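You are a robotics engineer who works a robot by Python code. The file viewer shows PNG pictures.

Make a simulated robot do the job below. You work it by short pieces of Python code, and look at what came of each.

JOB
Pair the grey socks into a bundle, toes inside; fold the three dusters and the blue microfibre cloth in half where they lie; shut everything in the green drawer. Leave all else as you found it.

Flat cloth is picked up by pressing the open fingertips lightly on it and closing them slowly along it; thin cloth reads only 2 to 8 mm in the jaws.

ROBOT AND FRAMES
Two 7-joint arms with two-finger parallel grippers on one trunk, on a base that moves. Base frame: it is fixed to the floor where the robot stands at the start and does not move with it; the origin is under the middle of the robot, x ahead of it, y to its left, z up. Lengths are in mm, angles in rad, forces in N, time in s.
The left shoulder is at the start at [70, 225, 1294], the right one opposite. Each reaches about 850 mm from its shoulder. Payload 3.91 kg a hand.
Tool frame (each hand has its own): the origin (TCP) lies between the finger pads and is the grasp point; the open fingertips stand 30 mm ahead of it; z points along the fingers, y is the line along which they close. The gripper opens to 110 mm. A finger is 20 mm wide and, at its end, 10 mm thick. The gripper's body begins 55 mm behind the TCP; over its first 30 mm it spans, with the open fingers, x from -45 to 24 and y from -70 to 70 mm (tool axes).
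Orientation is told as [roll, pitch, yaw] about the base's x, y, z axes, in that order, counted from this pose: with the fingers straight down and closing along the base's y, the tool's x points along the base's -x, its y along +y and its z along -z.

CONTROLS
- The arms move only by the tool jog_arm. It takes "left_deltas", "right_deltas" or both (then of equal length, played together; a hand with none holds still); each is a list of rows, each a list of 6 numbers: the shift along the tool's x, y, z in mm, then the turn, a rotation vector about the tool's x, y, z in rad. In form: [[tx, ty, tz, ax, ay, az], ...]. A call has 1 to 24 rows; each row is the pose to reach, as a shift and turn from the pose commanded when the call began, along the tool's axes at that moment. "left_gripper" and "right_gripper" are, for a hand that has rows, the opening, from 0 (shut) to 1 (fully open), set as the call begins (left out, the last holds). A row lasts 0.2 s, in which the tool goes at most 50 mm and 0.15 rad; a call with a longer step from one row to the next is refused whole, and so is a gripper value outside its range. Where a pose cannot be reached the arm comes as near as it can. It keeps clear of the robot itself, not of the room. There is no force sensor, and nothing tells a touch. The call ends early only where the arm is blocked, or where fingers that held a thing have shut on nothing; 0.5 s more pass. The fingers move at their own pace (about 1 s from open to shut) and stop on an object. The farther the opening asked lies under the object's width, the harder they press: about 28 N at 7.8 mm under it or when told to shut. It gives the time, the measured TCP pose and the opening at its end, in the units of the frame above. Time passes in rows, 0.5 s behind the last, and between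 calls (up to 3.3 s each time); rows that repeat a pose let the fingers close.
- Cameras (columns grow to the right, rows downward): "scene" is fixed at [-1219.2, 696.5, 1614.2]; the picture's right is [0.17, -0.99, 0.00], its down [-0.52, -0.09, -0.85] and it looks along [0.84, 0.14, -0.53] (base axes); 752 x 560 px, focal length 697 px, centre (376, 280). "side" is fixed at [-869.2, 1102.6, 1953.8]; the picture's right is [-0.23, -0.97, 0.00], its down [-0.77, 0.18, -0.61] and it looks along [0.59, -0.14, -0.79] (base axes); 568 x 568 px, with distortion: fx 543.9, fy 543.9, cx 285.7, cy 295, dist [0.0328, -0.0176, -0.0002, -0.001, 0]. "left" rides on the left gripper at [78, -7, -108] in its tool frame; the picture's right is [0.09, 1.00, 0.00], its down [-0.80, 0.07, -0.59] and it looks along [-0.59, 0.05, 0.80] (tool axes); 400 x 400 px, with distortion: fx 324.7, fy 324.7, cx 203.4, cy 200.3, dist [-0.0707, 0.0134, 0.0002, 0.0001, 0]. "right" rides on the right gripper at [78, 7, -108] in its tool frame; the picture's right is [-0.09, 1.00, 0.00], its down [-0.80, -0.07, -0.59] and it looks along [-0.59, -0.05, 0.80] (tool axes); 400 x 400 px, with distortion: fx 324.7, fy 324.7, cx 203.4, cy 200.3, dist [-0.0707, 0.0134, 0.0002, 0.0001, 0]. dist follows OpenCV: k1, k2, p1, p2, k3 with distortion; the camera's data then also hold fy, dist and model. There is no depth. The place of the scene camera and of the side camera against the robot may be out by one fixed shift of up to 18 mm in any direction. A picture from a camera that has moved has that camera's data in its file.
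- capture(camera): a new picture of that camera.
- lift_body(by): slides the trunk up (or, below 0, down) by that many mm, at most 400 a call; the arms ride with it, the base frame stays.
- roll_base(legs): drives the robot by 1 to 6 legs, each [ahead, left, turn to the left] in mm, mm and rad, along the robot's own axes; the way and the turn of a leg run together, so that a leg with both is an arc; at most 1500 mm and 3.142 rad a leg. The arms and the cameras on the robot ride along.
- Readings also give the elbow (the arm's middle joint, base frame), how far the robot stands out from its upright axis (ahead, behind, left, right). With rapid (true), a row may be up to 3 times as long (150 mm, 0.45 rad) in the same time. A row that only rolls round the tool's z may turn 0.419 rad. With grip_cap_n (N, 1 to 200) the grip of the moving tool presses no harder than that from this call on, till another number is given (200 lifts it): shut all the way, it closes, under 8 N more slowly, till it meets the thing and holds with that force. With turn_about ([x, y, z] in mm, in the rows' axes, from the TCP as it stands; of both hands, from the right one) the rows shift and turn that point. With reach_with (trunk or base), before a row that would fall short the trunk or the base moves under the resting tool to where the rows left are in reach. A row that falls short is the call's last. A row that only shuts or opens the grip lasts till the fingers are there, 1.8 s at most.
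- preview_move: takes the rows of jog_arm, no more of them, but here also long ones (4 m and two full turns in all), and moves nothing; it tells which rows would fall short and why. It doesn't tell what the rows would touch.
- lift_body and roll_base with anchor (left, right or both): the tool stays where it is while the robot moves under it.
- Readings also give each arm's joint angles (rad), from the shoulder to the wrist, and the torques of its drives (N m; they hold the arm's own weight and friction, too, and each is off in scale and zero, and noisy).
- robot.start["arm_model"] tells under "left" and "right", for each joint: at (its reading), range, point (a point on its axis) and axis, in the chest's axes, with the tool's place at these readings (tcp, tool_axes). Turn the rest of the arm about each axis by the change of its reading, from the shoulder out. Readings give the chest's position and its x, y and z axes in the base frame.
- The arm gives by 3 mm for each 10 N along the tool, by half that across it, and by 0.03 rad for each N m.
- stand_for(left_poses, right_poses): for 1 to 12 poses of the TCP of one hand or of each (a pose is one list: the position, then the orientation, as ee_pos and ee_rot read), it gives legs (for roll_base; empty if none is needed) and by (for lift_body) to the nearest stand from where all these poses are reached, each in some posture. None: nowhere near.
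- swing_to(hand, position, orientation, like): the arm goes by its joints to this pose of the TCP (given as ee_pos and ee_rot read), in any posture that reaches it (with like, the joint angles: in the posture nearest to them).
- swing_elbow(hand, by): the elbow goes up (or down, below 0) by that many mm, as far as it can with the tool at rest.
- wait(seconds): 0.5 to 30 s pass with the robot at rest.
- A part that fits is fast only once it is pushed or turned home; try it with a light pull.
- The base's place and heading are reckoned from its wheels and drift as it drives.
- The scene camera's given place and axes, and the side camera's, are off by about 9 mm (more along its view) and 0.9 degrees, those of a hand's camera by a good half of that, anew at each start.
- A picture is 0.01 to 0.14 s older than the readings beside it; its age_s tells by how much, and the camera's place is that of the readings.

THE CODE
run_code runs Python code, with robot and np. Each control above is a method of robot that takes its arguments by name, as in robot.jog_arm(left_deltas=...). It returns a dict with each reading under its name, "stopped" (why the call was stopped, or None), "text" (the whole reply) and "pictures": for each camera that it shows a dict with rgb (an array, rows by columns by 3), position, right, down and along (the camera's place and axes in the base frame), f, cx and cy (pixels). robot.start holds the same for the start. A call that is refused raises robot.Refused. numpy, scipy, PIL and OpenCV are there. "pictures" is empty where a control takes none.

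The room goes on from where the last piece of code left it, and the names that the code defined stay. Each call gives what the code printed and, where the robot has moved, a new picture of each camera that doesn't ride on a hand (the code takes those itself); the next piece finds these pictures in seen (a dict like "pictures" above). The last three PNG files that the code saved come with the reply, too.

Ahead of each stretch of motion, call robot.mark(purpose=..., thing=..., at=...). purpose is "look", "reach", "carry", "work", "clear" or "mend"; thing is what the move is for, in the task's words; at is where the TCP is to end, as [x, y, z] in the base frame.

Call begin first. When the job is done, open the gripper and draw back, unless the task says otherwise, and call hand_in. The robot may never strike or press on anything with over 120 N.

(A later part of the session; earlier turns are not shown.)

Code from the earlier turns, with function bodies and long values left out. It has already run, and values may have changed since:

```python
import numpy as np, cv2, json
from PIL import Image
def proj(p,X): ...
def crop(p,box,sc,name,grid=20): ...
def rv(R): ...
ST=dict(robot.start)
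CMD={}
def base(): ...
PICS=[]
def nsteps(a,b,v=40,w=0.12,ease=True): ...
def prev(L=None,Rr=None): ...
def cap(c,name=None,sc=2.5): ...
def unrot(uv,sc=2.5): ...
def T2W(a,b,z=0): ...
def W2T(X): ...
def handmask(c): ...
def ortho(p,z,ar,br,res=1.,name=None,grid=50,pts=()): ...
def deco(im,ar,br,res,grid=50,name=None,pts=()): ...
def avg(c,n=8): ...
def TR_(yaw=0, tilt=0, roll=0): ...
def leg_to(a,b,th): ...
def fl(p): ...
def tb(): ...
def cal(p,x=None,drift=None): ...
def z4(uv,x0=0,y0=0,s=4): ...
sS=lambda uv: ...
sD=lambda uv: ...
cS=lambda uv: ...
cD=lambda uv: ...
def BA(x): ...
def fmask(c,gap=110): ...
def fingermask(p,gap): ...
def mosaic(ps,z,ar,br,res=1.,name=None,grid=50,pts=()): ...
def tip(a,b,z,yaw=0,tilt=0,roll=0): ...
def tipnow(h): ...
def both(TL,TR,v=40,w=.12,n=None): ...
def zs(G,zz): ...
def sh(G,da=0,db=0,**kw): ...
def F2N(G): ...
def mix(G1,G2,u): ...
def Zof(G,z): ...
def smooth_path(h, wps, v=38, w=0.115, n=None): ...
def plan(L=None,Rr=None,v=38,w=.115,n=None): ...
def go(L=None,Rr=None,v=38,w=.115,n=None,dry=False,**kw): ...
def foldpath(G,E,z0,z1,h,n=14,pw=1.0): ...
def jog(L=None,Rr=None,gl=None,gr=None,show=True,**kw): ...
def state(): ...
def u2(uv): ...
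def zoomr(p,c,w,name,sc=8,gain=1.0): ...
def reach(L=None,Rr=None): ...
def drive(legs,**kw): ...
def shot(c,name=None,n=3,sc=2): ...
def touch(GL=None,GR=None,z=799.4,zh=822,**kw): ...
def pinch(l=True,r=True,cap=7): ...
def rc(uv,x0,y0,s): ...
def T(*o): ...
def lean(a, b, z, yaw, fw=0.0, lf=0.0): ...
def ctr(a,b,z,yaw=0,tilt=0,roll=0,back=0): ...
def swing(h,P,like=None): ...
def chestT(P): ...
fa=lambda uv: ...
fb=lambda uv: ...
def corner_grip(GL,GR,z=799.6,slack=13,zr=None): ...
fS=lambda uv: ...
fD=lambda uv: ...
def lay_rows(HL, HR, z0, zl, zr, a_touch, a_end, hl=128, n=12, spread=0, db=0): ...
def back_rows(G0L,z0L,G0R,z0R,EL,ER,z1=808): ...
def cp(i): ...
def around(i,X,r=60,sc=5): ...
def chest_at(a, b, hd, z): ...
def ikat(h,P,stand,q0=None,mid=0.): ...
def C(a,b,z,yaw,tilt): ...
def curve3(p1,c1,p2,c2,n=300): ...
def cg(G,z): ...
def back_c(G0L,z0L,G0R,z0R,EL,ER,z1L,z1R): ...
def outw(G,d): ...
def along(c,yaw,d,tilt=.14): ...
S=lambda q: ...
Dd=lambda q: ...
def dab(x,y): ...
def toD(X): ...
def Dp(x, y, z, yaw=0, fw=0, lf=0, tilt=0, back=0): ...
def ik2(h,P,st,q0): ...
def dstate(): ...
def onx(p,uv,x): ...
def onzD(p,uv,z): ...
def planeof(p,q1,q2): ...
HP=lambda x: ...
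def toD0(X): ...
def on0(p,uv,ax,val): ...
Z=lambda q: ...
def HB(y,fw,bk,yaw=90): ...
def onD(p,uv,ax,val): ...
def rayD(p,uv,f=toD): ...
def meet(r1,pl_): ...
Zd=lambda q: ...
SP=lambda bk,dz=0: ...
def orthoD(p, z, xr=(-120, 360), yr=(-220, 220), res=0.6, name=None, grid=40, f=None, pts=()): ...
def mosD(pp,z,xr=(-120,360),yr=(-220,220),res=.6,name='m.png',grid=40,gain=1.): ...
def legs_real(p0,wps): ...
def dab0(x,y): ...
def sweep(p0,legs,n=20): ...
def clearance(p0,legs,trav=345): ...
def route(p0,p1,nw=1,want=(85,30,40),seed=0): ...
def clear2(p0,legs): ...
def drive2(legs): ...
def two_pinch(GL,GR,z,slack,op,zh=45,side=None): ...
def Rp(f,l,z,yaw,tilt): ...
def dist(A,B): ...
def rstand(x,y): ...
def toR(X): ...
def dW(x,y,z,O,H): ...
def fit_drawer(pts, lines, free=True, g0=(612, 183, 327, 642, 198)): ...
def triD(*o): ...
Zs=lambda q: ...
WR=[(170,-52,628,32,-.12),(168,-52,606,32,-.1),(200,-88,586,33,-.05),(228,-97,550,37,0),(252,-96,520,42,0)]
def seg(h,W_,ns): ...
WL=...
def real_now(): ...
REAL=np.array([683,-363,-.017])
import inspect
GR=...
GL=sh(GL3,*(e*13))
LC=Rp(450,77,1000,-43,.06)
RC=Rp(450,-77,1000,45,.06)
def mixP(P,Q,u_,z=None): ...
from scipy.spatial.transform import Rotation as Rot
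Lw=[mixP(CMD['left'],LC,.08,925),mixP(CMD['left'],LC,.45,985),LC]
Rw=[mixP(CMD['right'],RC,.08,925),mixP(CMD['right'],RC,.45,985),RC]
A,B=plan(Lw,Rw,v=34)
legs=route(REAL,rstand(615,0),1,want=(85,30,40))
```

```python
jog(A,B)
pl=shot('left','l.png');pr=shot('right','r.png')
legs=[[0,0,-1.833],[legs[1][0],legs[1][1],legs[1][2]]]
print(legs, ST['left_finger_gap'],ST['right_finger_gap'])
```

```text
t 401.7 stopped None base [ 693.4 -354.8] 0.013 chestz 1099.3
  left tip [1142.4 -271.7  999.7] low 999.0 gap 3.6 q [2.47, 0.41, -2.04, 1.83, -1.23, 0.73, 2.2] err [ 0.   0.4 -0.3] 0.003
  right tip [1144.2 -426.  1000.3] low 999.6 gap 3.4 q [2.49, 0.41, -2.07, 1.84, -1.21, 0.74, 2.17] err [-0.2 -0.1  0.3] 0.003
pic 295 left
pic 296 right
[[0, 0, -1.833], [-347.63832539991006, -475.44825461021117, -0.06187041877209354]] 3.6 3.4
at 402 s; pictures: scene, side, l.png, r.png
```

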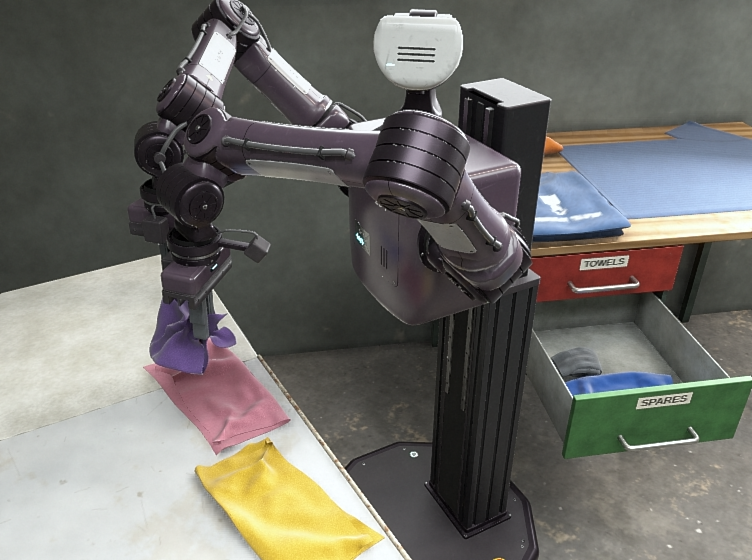

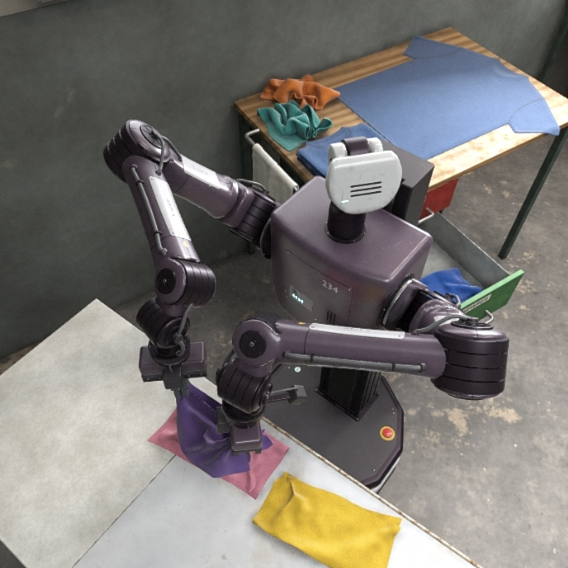

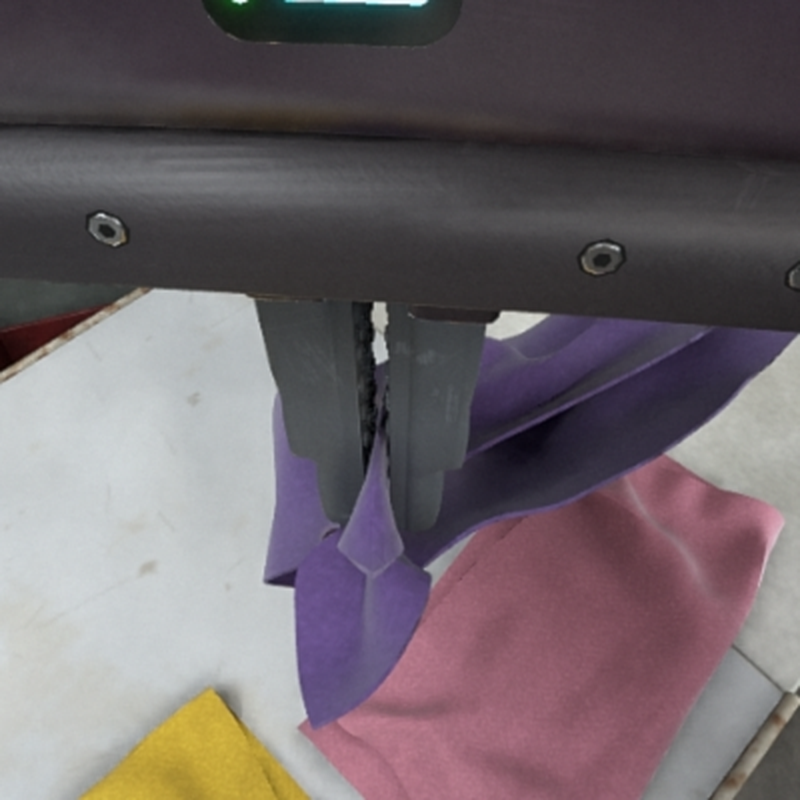

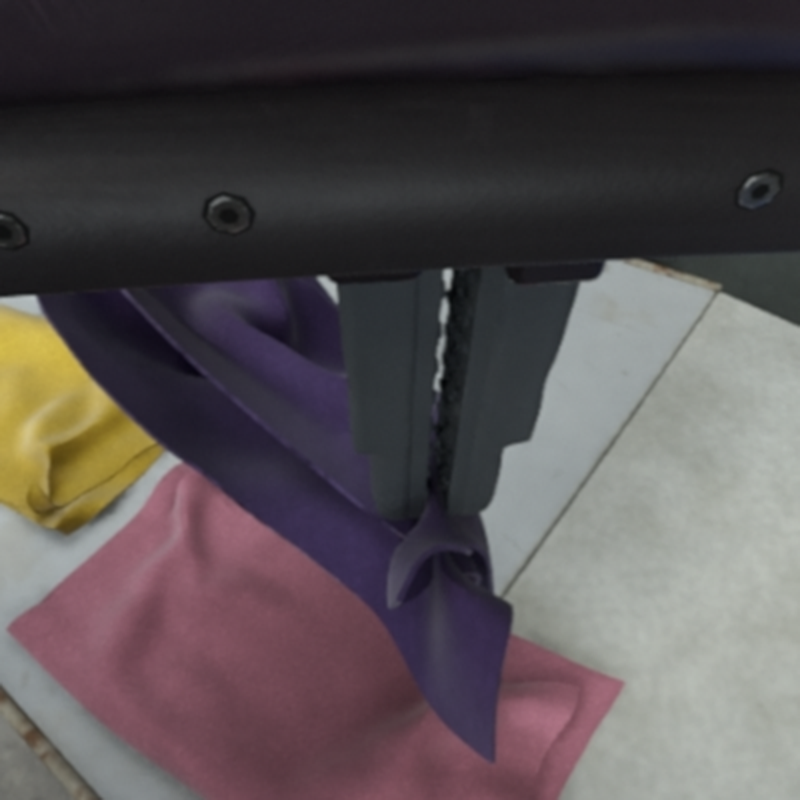

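```python
B0_=base()
def after(legs):
    x,y,h=base()
    for f,l,t in legs:
        if abs(t)<1e-6: dx,dy=f,l
        else: dx=(f*np.sin(t)-l*(1-np.cos(t)))/t;dy=(f*(1-np.cos(t))+l*np.sin(t))/t
        x+=dx*np.cos(h)-dy*np.sin(h);y+=dx*np.sin(h)+dy*np.cos(h);h+=t
    return x,y,h
x_,y_,h_=after(legs)
robot.mark(purpose='carry',thing='folded purple duster to the green drawer',at=[float(x_+450*np.cos(h_)+77*np.sin(h_)),float(y_+450*np.sin(h_)-77*np.cos(h_)),1030.])
r=drive2(legs)
pl=shot('left','l.png');pr=shot('right','r.png')
```

```text
t 409.6 stopped None base [326.5  94. ] -1.835 chestz 1099.2
  left tip [ 279.  -357.8  999.9] low 999.3 gap 3.6 q [2.47, 0.41, -2.05, 1.83, -1.24, 0.73, 2.2] err [ 0. -0.  0.] 0.0
  right tip [ 130.1 -317.   999.6] low 998.9 gap 3.2 q [2.49, 0.41, -2.07, 1.84, -1.21, 0.74, 2.16] err [ 0. -0.  0.] 0.0
time: 409.6 | left_ee_pos: [101.5, 442.4, 1029.8] | left_ee_rot: [0.0, -0.059, -0.333] | left_finger_gap: 3.6 | left_joint angles: [2.471, 0.41, -2.046, 1.831, -1.236, 
pic 297 left
pic 298 right
at 410 s; pictures: scene, side, l.png, r.png
```

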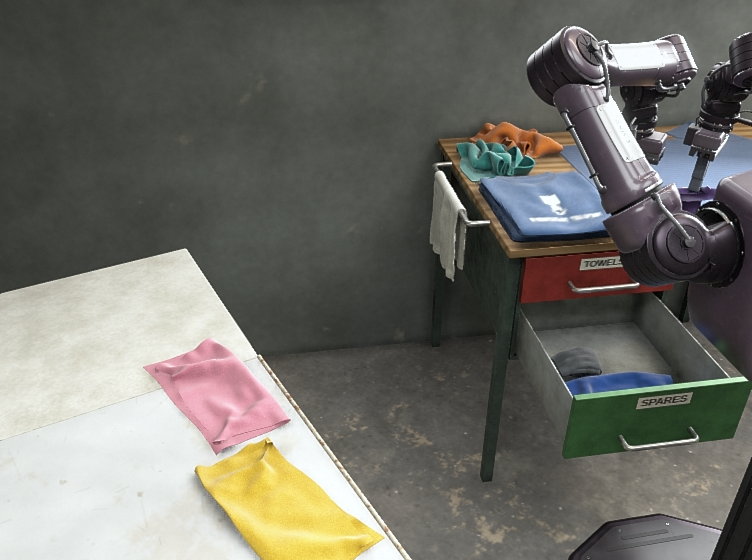

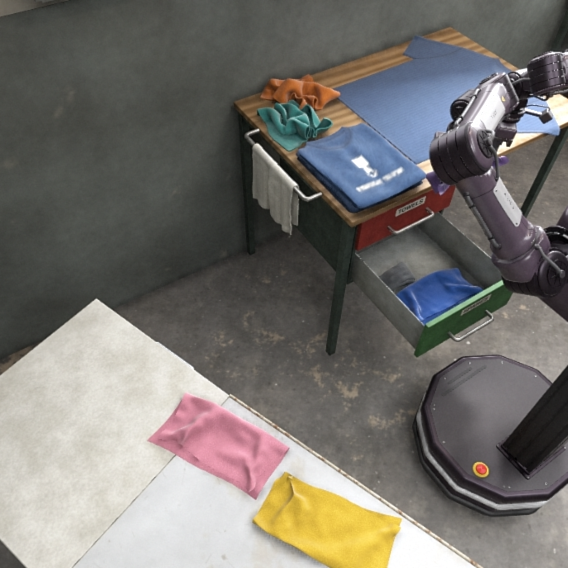

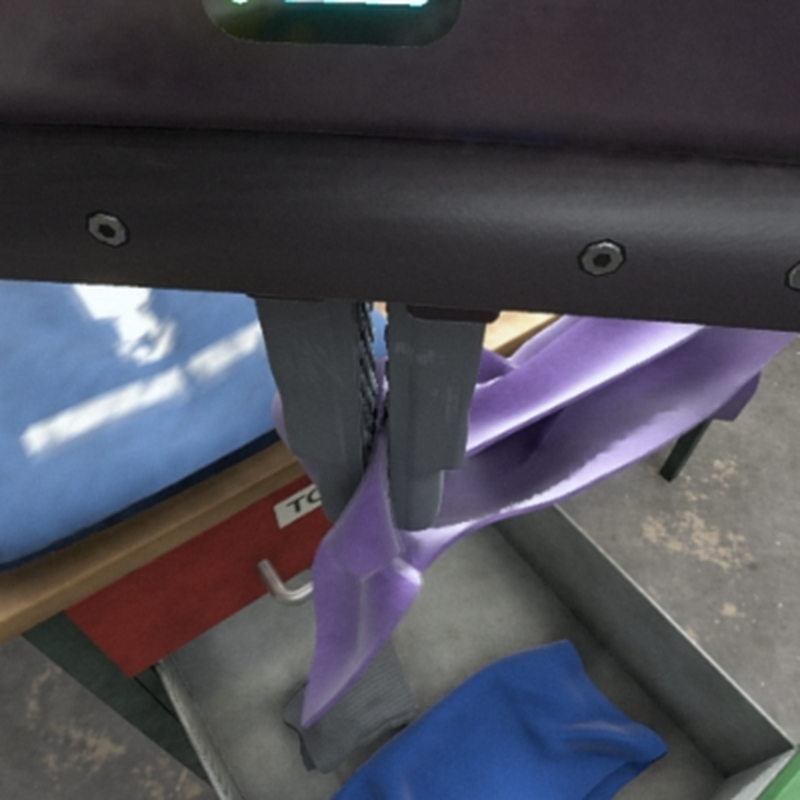

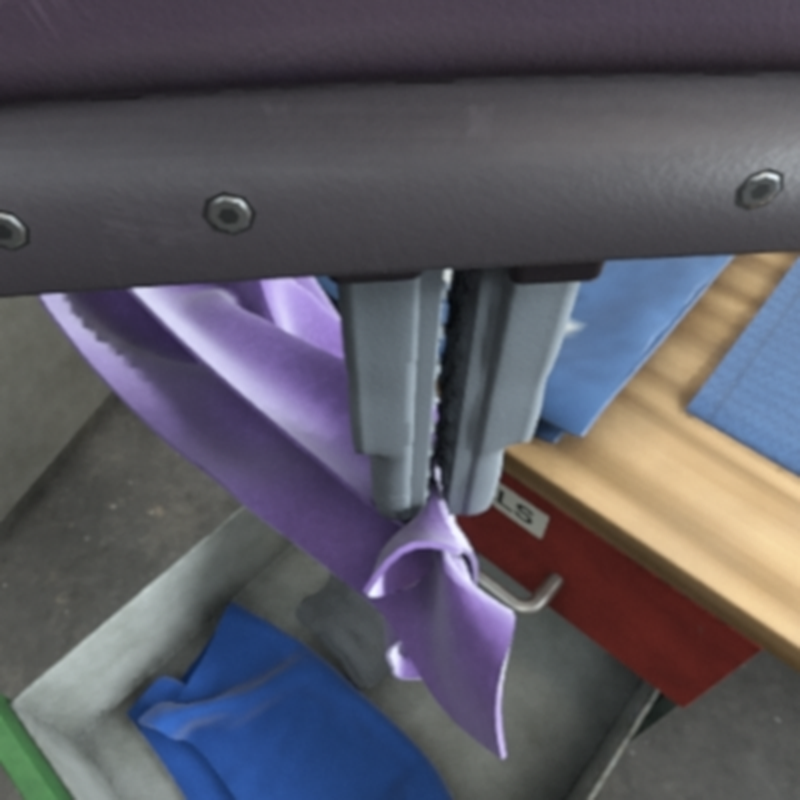

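```python
def zooms(items,name='z.png',r=40,sc=5):
    ims=[]
    for fn,(u,v) in items:
        im=np.array(Image.open(fn).convert('RGB'));im=cv2.copyMakeBorder(im,r,r,r,r,cv2.BORDER_CONSTANT)
        c=cv2.resize(im[v:v+2*r,u:u+2*r],None,fx=sc,fy=sc,interpolation=cv2.INTER_CUBIC).copy()
        c=np.clip(c*(150/max(60,np.percentile(c,80))),0,255).astype(np.uint8)
        cv2.drawMarker(c,(int((r+.5)*sc),int((r+.5)*sc)),(255,255,0),cv2.MARKER_CROSS,14,1);cv2.putText(c,f'{u},{v}',(4,14),0,.5,(255,255,0),1);ims.append(c)
    while len(ims)%4: ims.append(np.zeros_like(ims[0]))
    Image.fromarray(np.vstack([np.hstack(ims[i:i+4]) for i in range(0,len(ims),4)])).save(name)
zooms([('l.png',(793,745)),('l.png',(128,676)),('r.png',(13,706)),('r.png',(685,706)),('l.png',(560,508)),('l.png',(190,725)),('r.png',(240,510)),('r.png',(630,730))],r=30,sc=5)
```

```text
at 410 s; pictures: z.png
```

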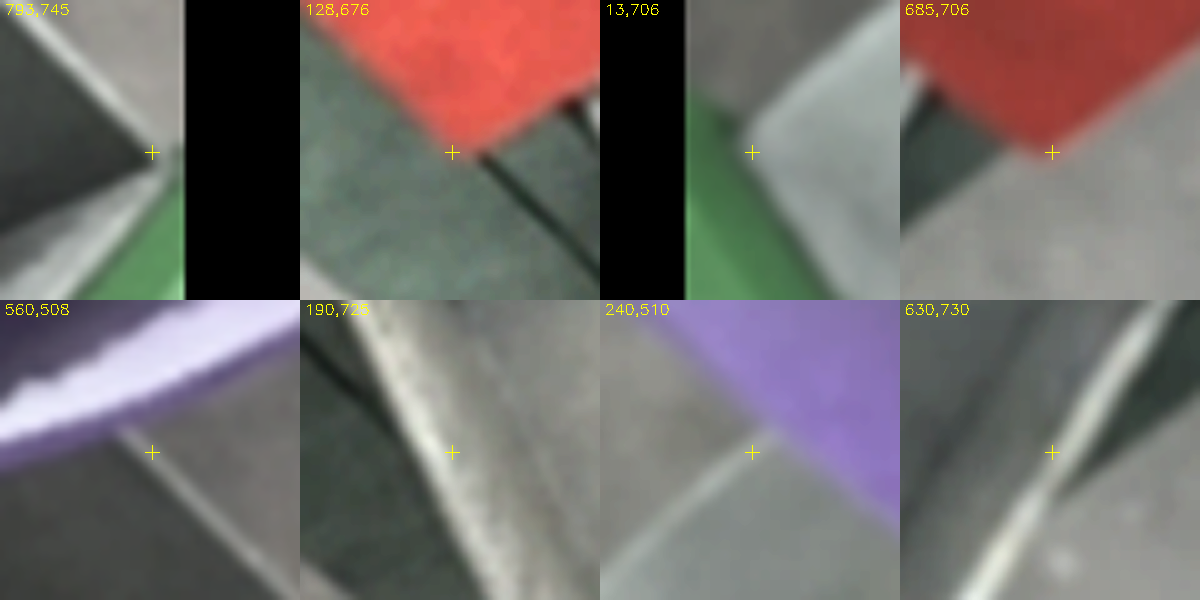

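```python
x=fit_drawer([(pl,(795,746),'FR'),(pl,(131,677),'RL'),(pr,(12,704),'FL'),(pr,(684,708),'RR')],[(pl,(560,510),-1),(pl,(187,725),1),(pr,(240,510),1),(pr,(632,731),-1)])
DO=x[:2].copy();HD=x[2];dstate();print(real_now())
mosD([pl,pr],482,gain=1.3)
ps=shot('side');pc=shot('scene')
crop(pc,(620,120,752,260),6,'c.png');crop(ps,(400,110,540,240),6,'s.png')
```

```text
[ 158.414 -487.724   -1.866  603.054  182.578  327.768  642.375  198.717] [ 0.2  0.9  0.9  1.   0.8 -0.3  1.  -0.9 -0.1 -0.1  0.5 -0.2 -0.6 -0.1
  0.1  0.1  0.2]
 D base [605.5  -8.5] 0.031 left [159.4  77.5 999.9] elbow [ 362.  326. 1315.] right [155.1 -76.8 999.6] elbow [ 348. -330. 1318.] 
[323.59622479 106.9650859   -1.87819571]
pic 299 side
pic 300 scene
at 410 s; pictures: m.png, c.png, s.png
```

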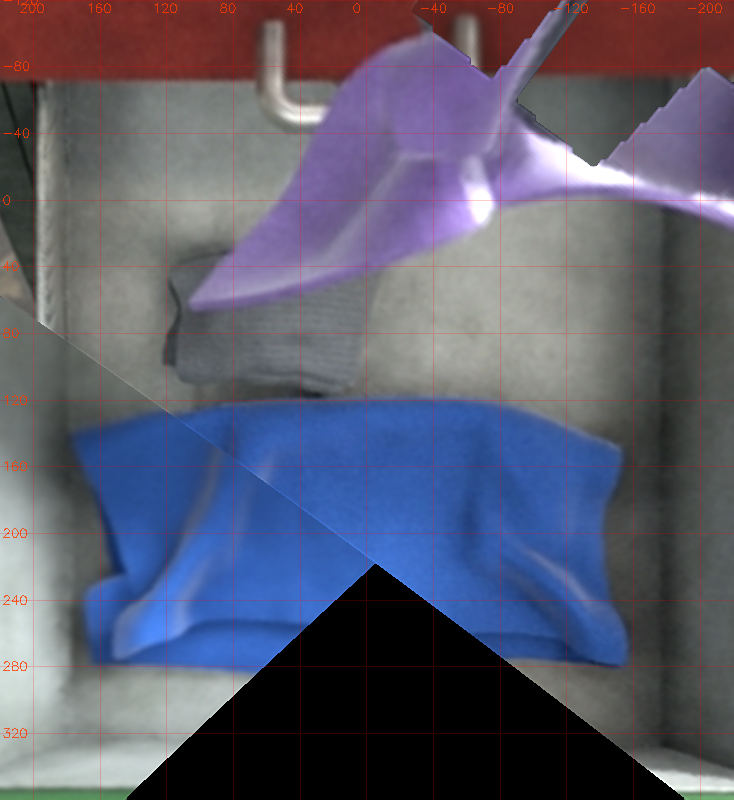

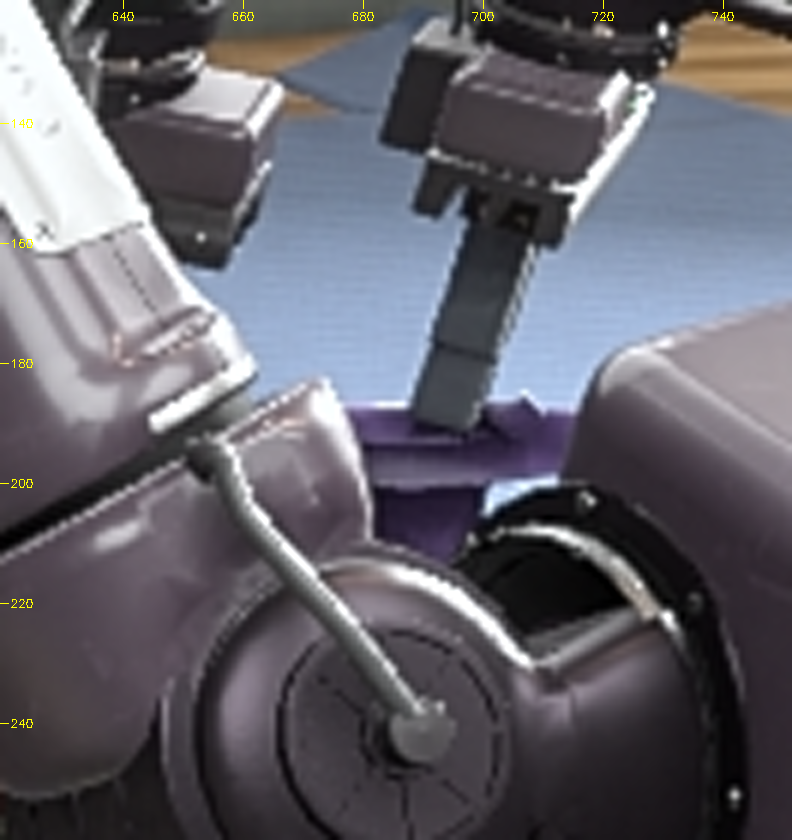

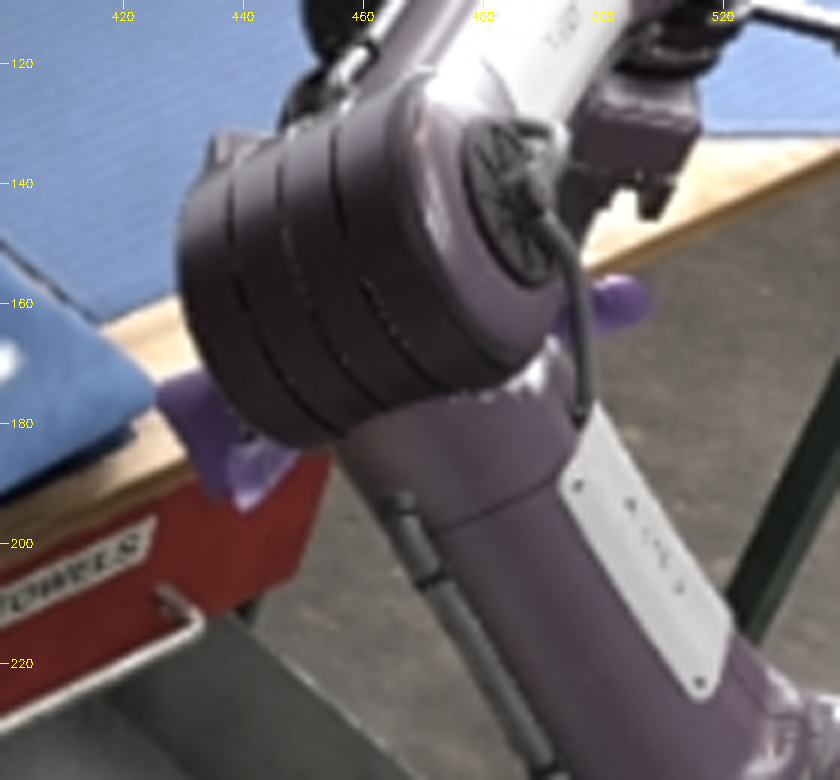

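```python
zooms([('l.png',(735,400)),('r.png',(405,660)),('l.png',(290,430)),('r.png',(290,320))],r=80,sc=2)
for a,b in [((738,420),(412,678)),((757,375),(392,648))]:
    try: print(triD(pl,u2(a),pr,u2(b)))
    except Exception as e: print(e)
```

```text
too many values to unpack (expected 2)
too many values to unpack (expected 2)
at 410 s; pictures: z.png
```

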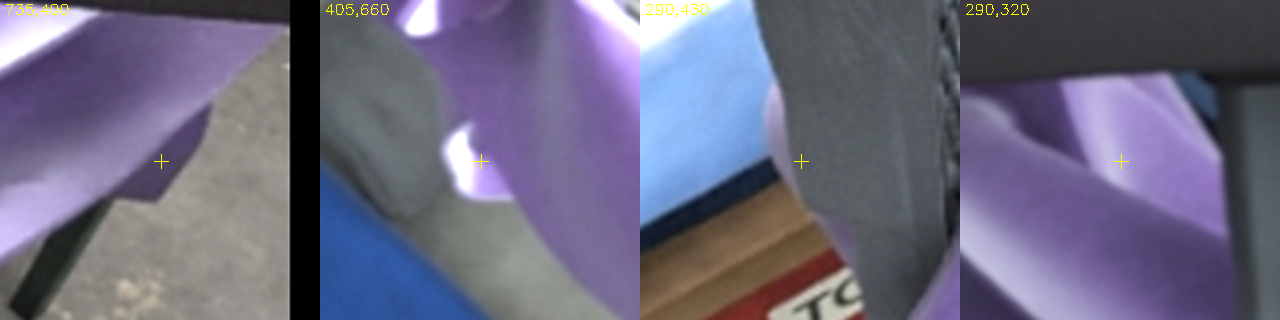

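```python
for a,b in [((735,420),(400,678)),((757,375),(388,645)),((735,420),(420,680))]:
    print(triD((pl,u2(a)),(pr,u2(b))))
print(onD(pl,u2((300,470)),2,930),onD(pl,u2((330,520)),2,905),onD(pl,u2((275,400)),2,975))
# planned descent check
def PP(x,y,z,yaw,fw=0,tilt=.06,yc=0,lf=0): return Dp(x,yc+y,z,-yaw,fw,lf,tilt),Dp(x,yc-y,z,yaw,fw,-lf,tilt)
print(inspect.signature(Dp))
```

```text
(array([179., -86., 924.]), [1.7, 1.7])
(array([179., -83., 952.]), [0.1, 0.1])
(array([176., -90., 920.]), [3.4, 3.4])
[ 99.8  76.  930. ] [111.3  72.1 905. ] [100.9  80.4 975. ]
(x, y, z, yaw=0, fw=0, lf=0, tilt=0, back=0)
at 410 s; pictures: none, as the robot has not moved
```

```python
print([k for k in PICS[270].keys()])
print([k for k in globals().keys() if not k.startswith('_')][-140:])
L1,R1=PP(150,76,600,32,.05);L2,R2=PP(262,76,525,40,-.4);L3,R3=PP(230,76,497,45,0)
print(reach([L1,L2,L3],[R1,R2,R3]))
print({k:v for k,v in ST.items() if 'stands' in k or 'chest' in k or 'out' in k})
```

```text
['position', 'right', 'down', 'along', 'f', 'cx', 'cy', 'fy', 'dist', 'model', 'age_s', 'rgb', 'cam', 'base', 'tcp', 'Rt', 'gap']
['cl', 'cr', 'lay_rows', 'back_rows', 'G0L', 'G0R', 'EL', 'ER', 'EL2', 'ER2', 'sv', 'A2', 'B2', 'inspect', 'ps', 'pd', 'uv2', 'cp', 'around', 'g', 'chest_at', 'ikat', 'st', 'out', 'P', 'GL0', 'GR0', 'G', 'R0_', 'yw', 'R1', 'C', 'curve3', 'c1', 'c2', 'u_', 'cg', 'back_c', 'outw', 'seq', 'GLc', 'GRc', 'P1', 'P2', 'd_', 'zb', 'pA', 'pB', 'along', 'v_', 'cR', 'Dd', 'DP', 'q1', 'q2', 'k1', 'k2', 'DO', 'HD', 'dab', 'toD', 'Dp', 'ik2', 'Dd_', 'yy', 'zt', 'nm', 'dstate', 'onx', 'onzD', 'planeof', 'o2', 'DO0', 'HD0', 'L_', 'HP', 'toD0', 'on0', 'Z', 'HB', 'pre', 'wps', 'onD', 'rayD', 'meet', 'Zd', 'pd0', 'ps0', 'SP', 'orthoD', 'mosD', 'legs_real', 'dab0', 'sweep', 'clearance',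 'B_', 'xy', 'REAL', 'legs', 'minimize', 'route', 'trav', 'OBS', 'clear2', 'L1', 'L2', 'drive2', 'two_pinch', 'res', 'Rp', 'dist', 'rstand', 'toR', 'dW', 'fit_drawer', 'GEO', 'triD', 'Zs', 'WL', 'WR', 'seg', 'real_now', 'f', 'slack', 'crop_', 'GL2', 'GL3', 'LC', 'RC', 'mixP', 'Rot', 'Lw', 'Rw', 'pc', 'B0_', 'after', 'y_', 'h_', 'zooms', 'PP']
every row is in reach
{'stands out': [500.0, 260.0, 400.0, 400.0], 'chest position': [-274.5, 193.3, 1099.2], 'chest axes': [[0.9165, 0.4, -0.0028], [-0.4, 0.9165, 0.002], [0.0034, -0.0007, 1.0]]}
at 410 s; pictures: scene, side
```

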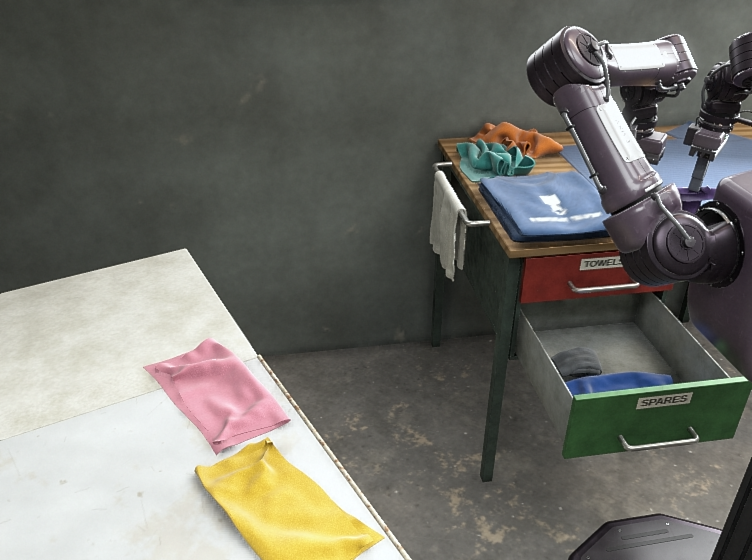

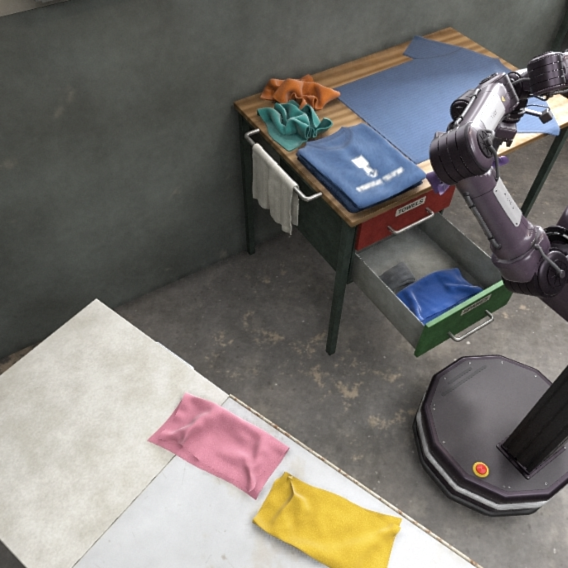

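```python
print(WL,WR)
Lw=[PP(172,76.5,900,42,.02)[0],PP(172,76.5,740,36,.08)[0],PP(155,76.5,615,30,.15)[0]]
Rw=[PP(172,76.5,900,42,.02)[1],PP(172,76.5,740,36,.08)[1],PP(155,76.5,615,30,.15)[1]]
robot.mark(purpose='carry',thing='folded purple duster into the green drawer',at=[float(v) for v in PP(232,76,497,45)[1][0]])
ok=go(Lw,Rw,v=36)
if ok:
    dstate();pl=shot('left','l.png');pr=shot('right','r.png');pc=shot('scene');crop(pc,(520,280,720,440),5,'c.png')
```

```text
[(230, 99, 488, -0.12), (232, 101, 487.5, -0.1), (236, 104, 488, -0.1), (238, 106, 494, -0.1), (238, 106, 512, -0.08), (235, 105, 545, -0.04), (230, 104, 585, 0), (226, 104, 615, 0.03), (224, 104, 630, 0.04)] [(170, -52, 628, 32, -0.12), (168, -52, 606, 32, -0.1), (200, -88, 586, 33, -0.05), (228, -97, 550, 37, 0), (252, -96, 520, 42, 0)]
t 414.0 stopped None base [326.5  91.5] -1.837 chestz 1100.2
  left tip [ 277.1 -363.   615.4] low 613.0 gap 3.6 q [1.51, 0.37, -2.16, 1.7, -0.87, -0.32, 2.3] err [ 0.4 -1.2  0.4] 0.004
  right tip [ 131.3 -318.3  614.9] low 612.5 gap 3.2 q [1.52, 0.36, -2.19, 1.72, -0.87, -0.33, 2.39] err [ 1.2 -1.1 -0.1] 0.008
 D base [603.1  -7.9] 0.029 left [153.9  77.2 615.4] elbow [ 260.  318. 1071.] right [154.2 -75.3 614.9] elbow [ 241. -313. 1075.] 
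pic 301 left
pic 302 right
pic 303 scene
at 414 s; pictures: scene, side, l.png, r.png, c.png
```

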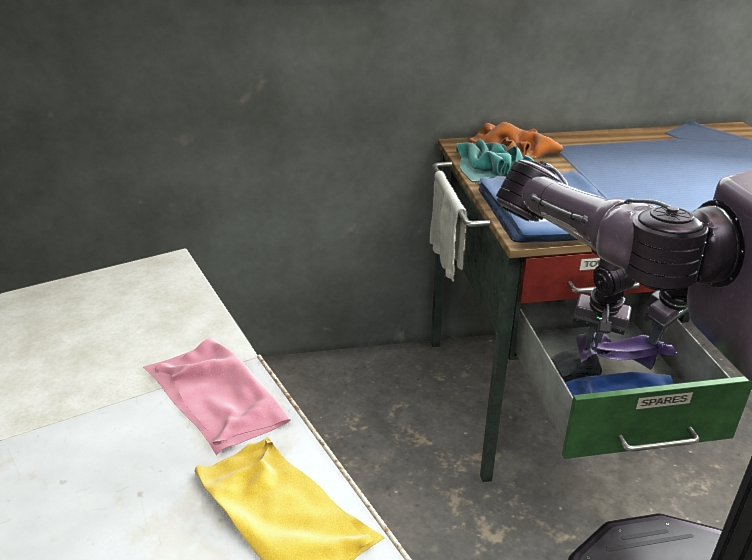

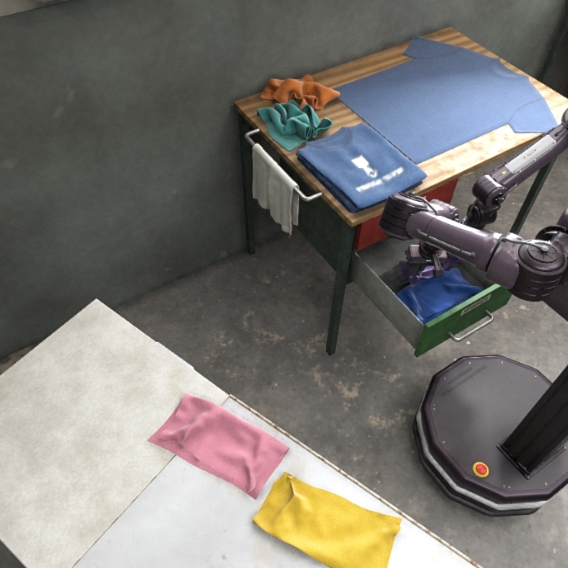

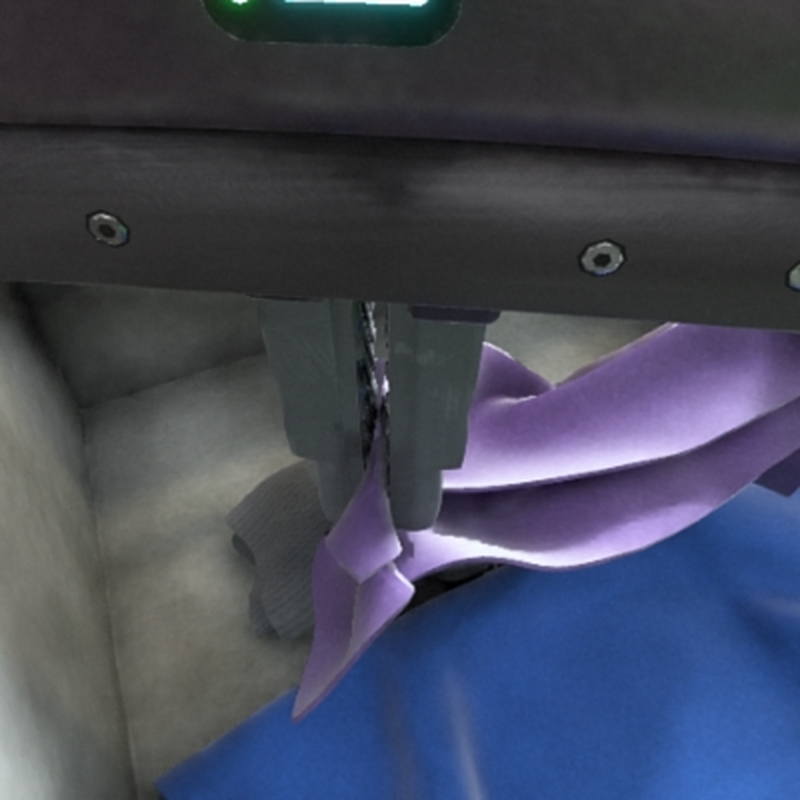

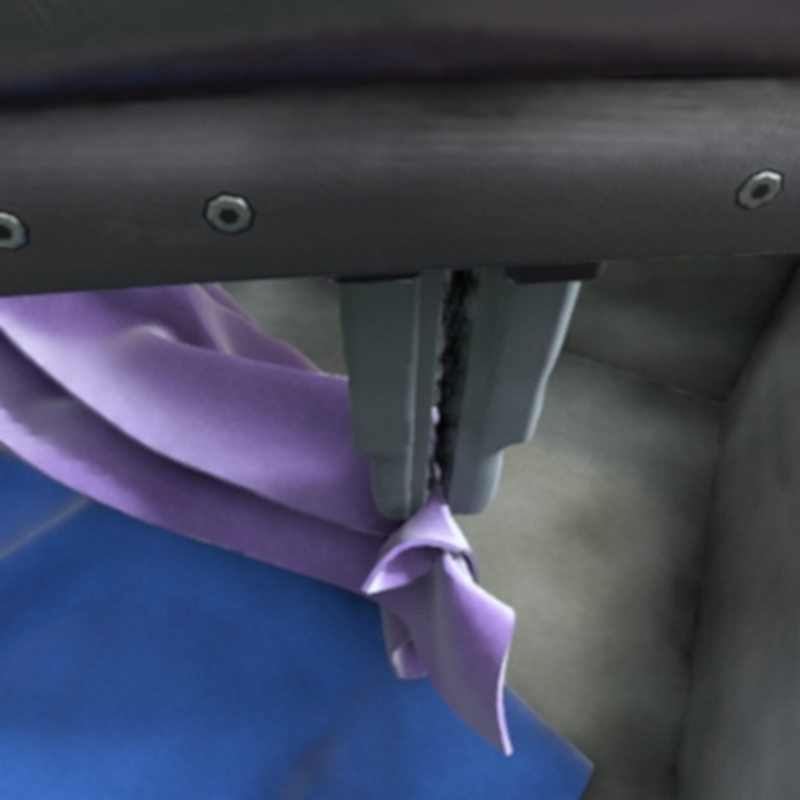

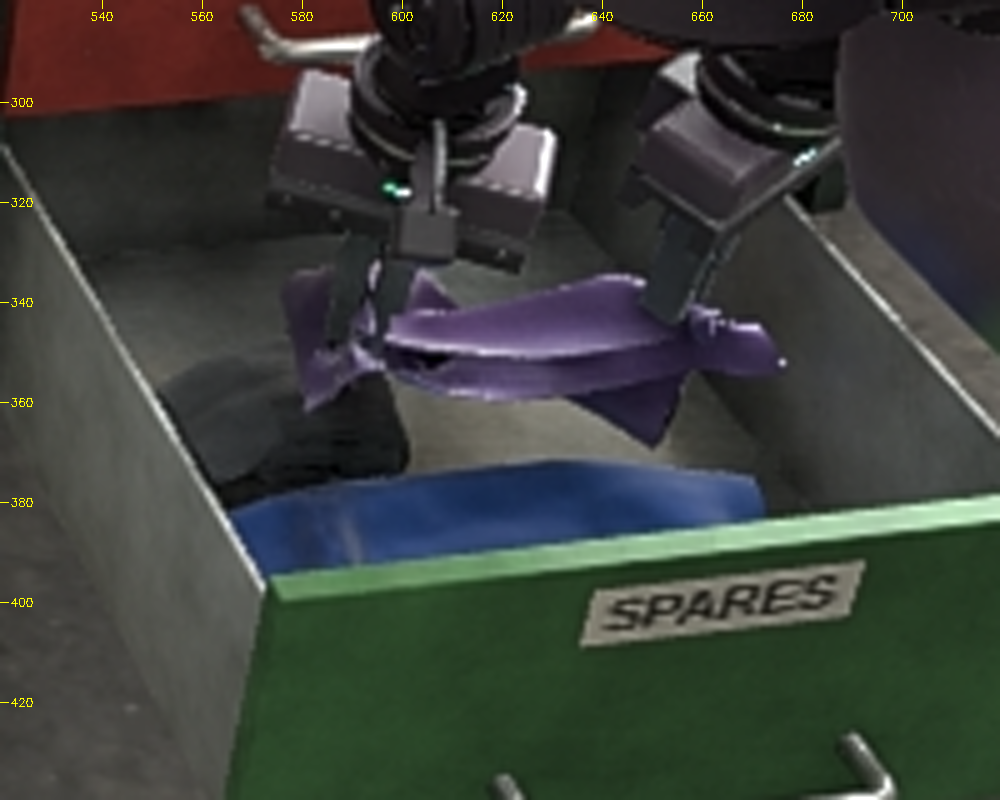

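```python
ps=shot('side');crop(ps,(380,235,470,305),11,'s.png',10);crop(pc,(560,320,690,380),8,'c.png',10)
print(triD((pl,u2((790,495))),(pr,u2((400,678)))), triD((pc,(650,368.5)),(pr,u2((400,678)))))
print('left tip',triD((pc,(581,361.5)),(pl,u2((295,720)))), triD((pc,(581,361.5)),(pl,u2((340,540)))))
for z in(540,560,580,600): print(z,on0(pc,(581,361.5),2,z),on0(pc,(577,335),2,z))
def pj0(p,x,y,z): return proj(p,[T2W(*dab0(x,y),z)])[0].round(1)
for q in[(154,77,615),(154,-75,615),(170,-88,540)]: print(q,pj0(pc,*q),pj0(ps,*q))
```

```text
pic 304 side
(array([169., -80., 539.]), [1.2, 1.2]) (array([164., -79., 534.]), [1.5, 1.5])
left tip (array([190., 116., 601.]), [2.3, 2.3]) (array([115.,  79., 541.]), [3.4, 3.4])
540 [117.1  76.6 540. ] [ 15.3  43.1 540. ]
560 [140.1  89.9 560. ] [ 40.2  57.  560. ]
580 [163.1 103.1 580. ] [ 65.1  70.9 580. ]
600 [186.1 116.3 600. ] [ 90.   84.7 600. ]
(154, 77, 615) [592.5 345.9] [415.8 272. ]
(154, -75, 615) [654.2 339.2] [451.2 252.9]
(170, -88, 540) [656.  368.1] [451.8 269.2]
at 414 s; pictures: s.png, c.png
```

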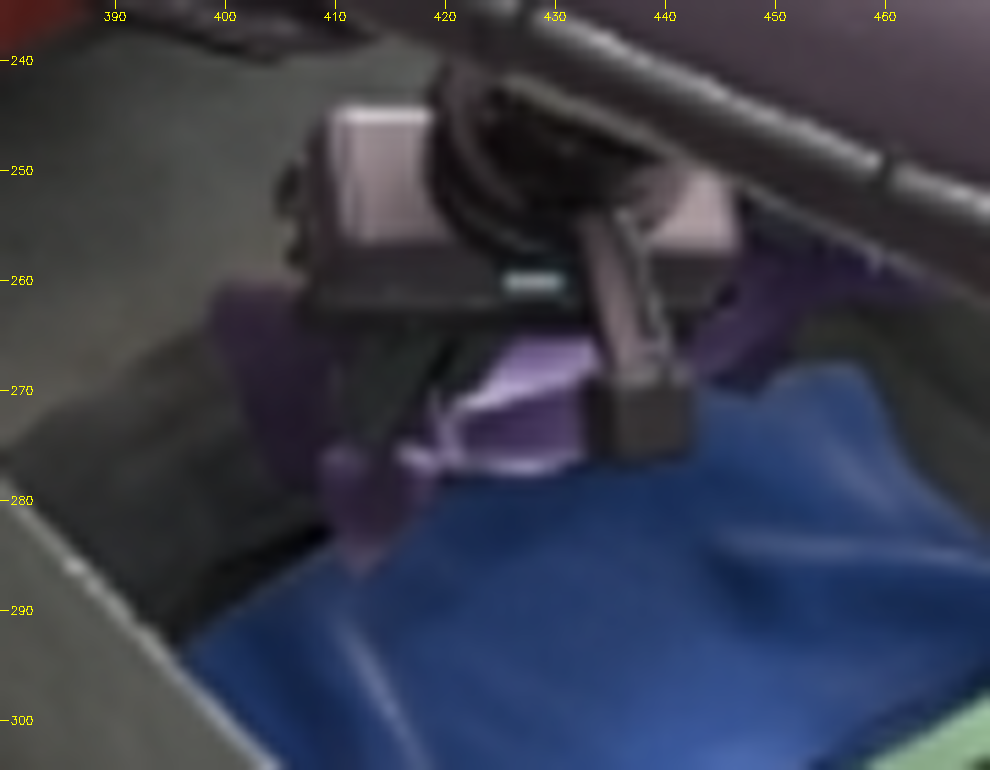

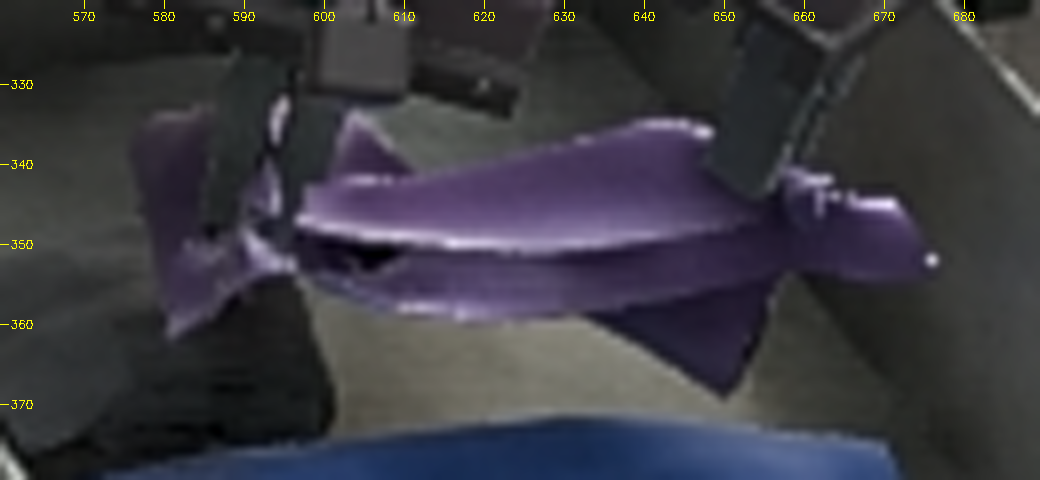

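```python
WR=[(154,-76,615,30,.15,0,.06),(152,-106,588,30,.1,0,.06),(153,-110,561,30,.08,0,.06),(173,-76,542,31,.02,0,.06),(195,-42,528,33,-.03,0,.06)]
WL=[(154,77,615,-30,.15,0,.06),(152,45,612,-30,.1,0,.06),(153,37,604,-30,.08,0,.06),(173,69,592,-31,.02,0,.06),(195,104,577,-33,-.03,0,.06)]
ns=[2,2,3,3]
A=seg('left',WL,ns);B=seg('right',WR,ns)
print([round(float(np.linalg.norm((a[0]+30*a[1][:,2])-(b[0]+30*b[1][:,2])))) for a,b in zip(A,B)])
t=reach(A,B);print(t)
if 'every' in t:
    jog(A,B);dstate();pl=shot('left','l.png');pr=shot('right','r.png');pc=shot('scene');crop(pc,(540,300,720,420),6,'c.png')
```

```text
[152, 153, 153, 153, 153, 153, 153, 154, 154, 154]
every row is in reach
t 416.7 stopped None base [326.5  91.5] -1.837 chestz 1099.0
  left tip [ 315.3 -332.4  576.9] low 576.5 gap 3.6 q [1.4, 0.43, -2.14, 1.63, -0.9, -0.2, 2.14] err [ 0.7 -1.1 -0.1] 0.003
  right tip [ 176.  -290.6  528.3] low 527.9 gap 3.2 q [1.28, 0.2, -2.15, 1.4, -0.86, -0.2, 2.24] err [ 1.1 -1.7  0.3] 0.006
 D base [603.1  -7.9] 0.029 left [194.3 104.9 576.9] elbow [ 271.  336. 1042.] right [193.7 -40.6 528.3] elbow [ 247. -269. 1003.] 
pic 305 left
pic 306 right
pic 307 scene
at 417 s; pictures: scene, side, l.png, r.png, c.png
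```

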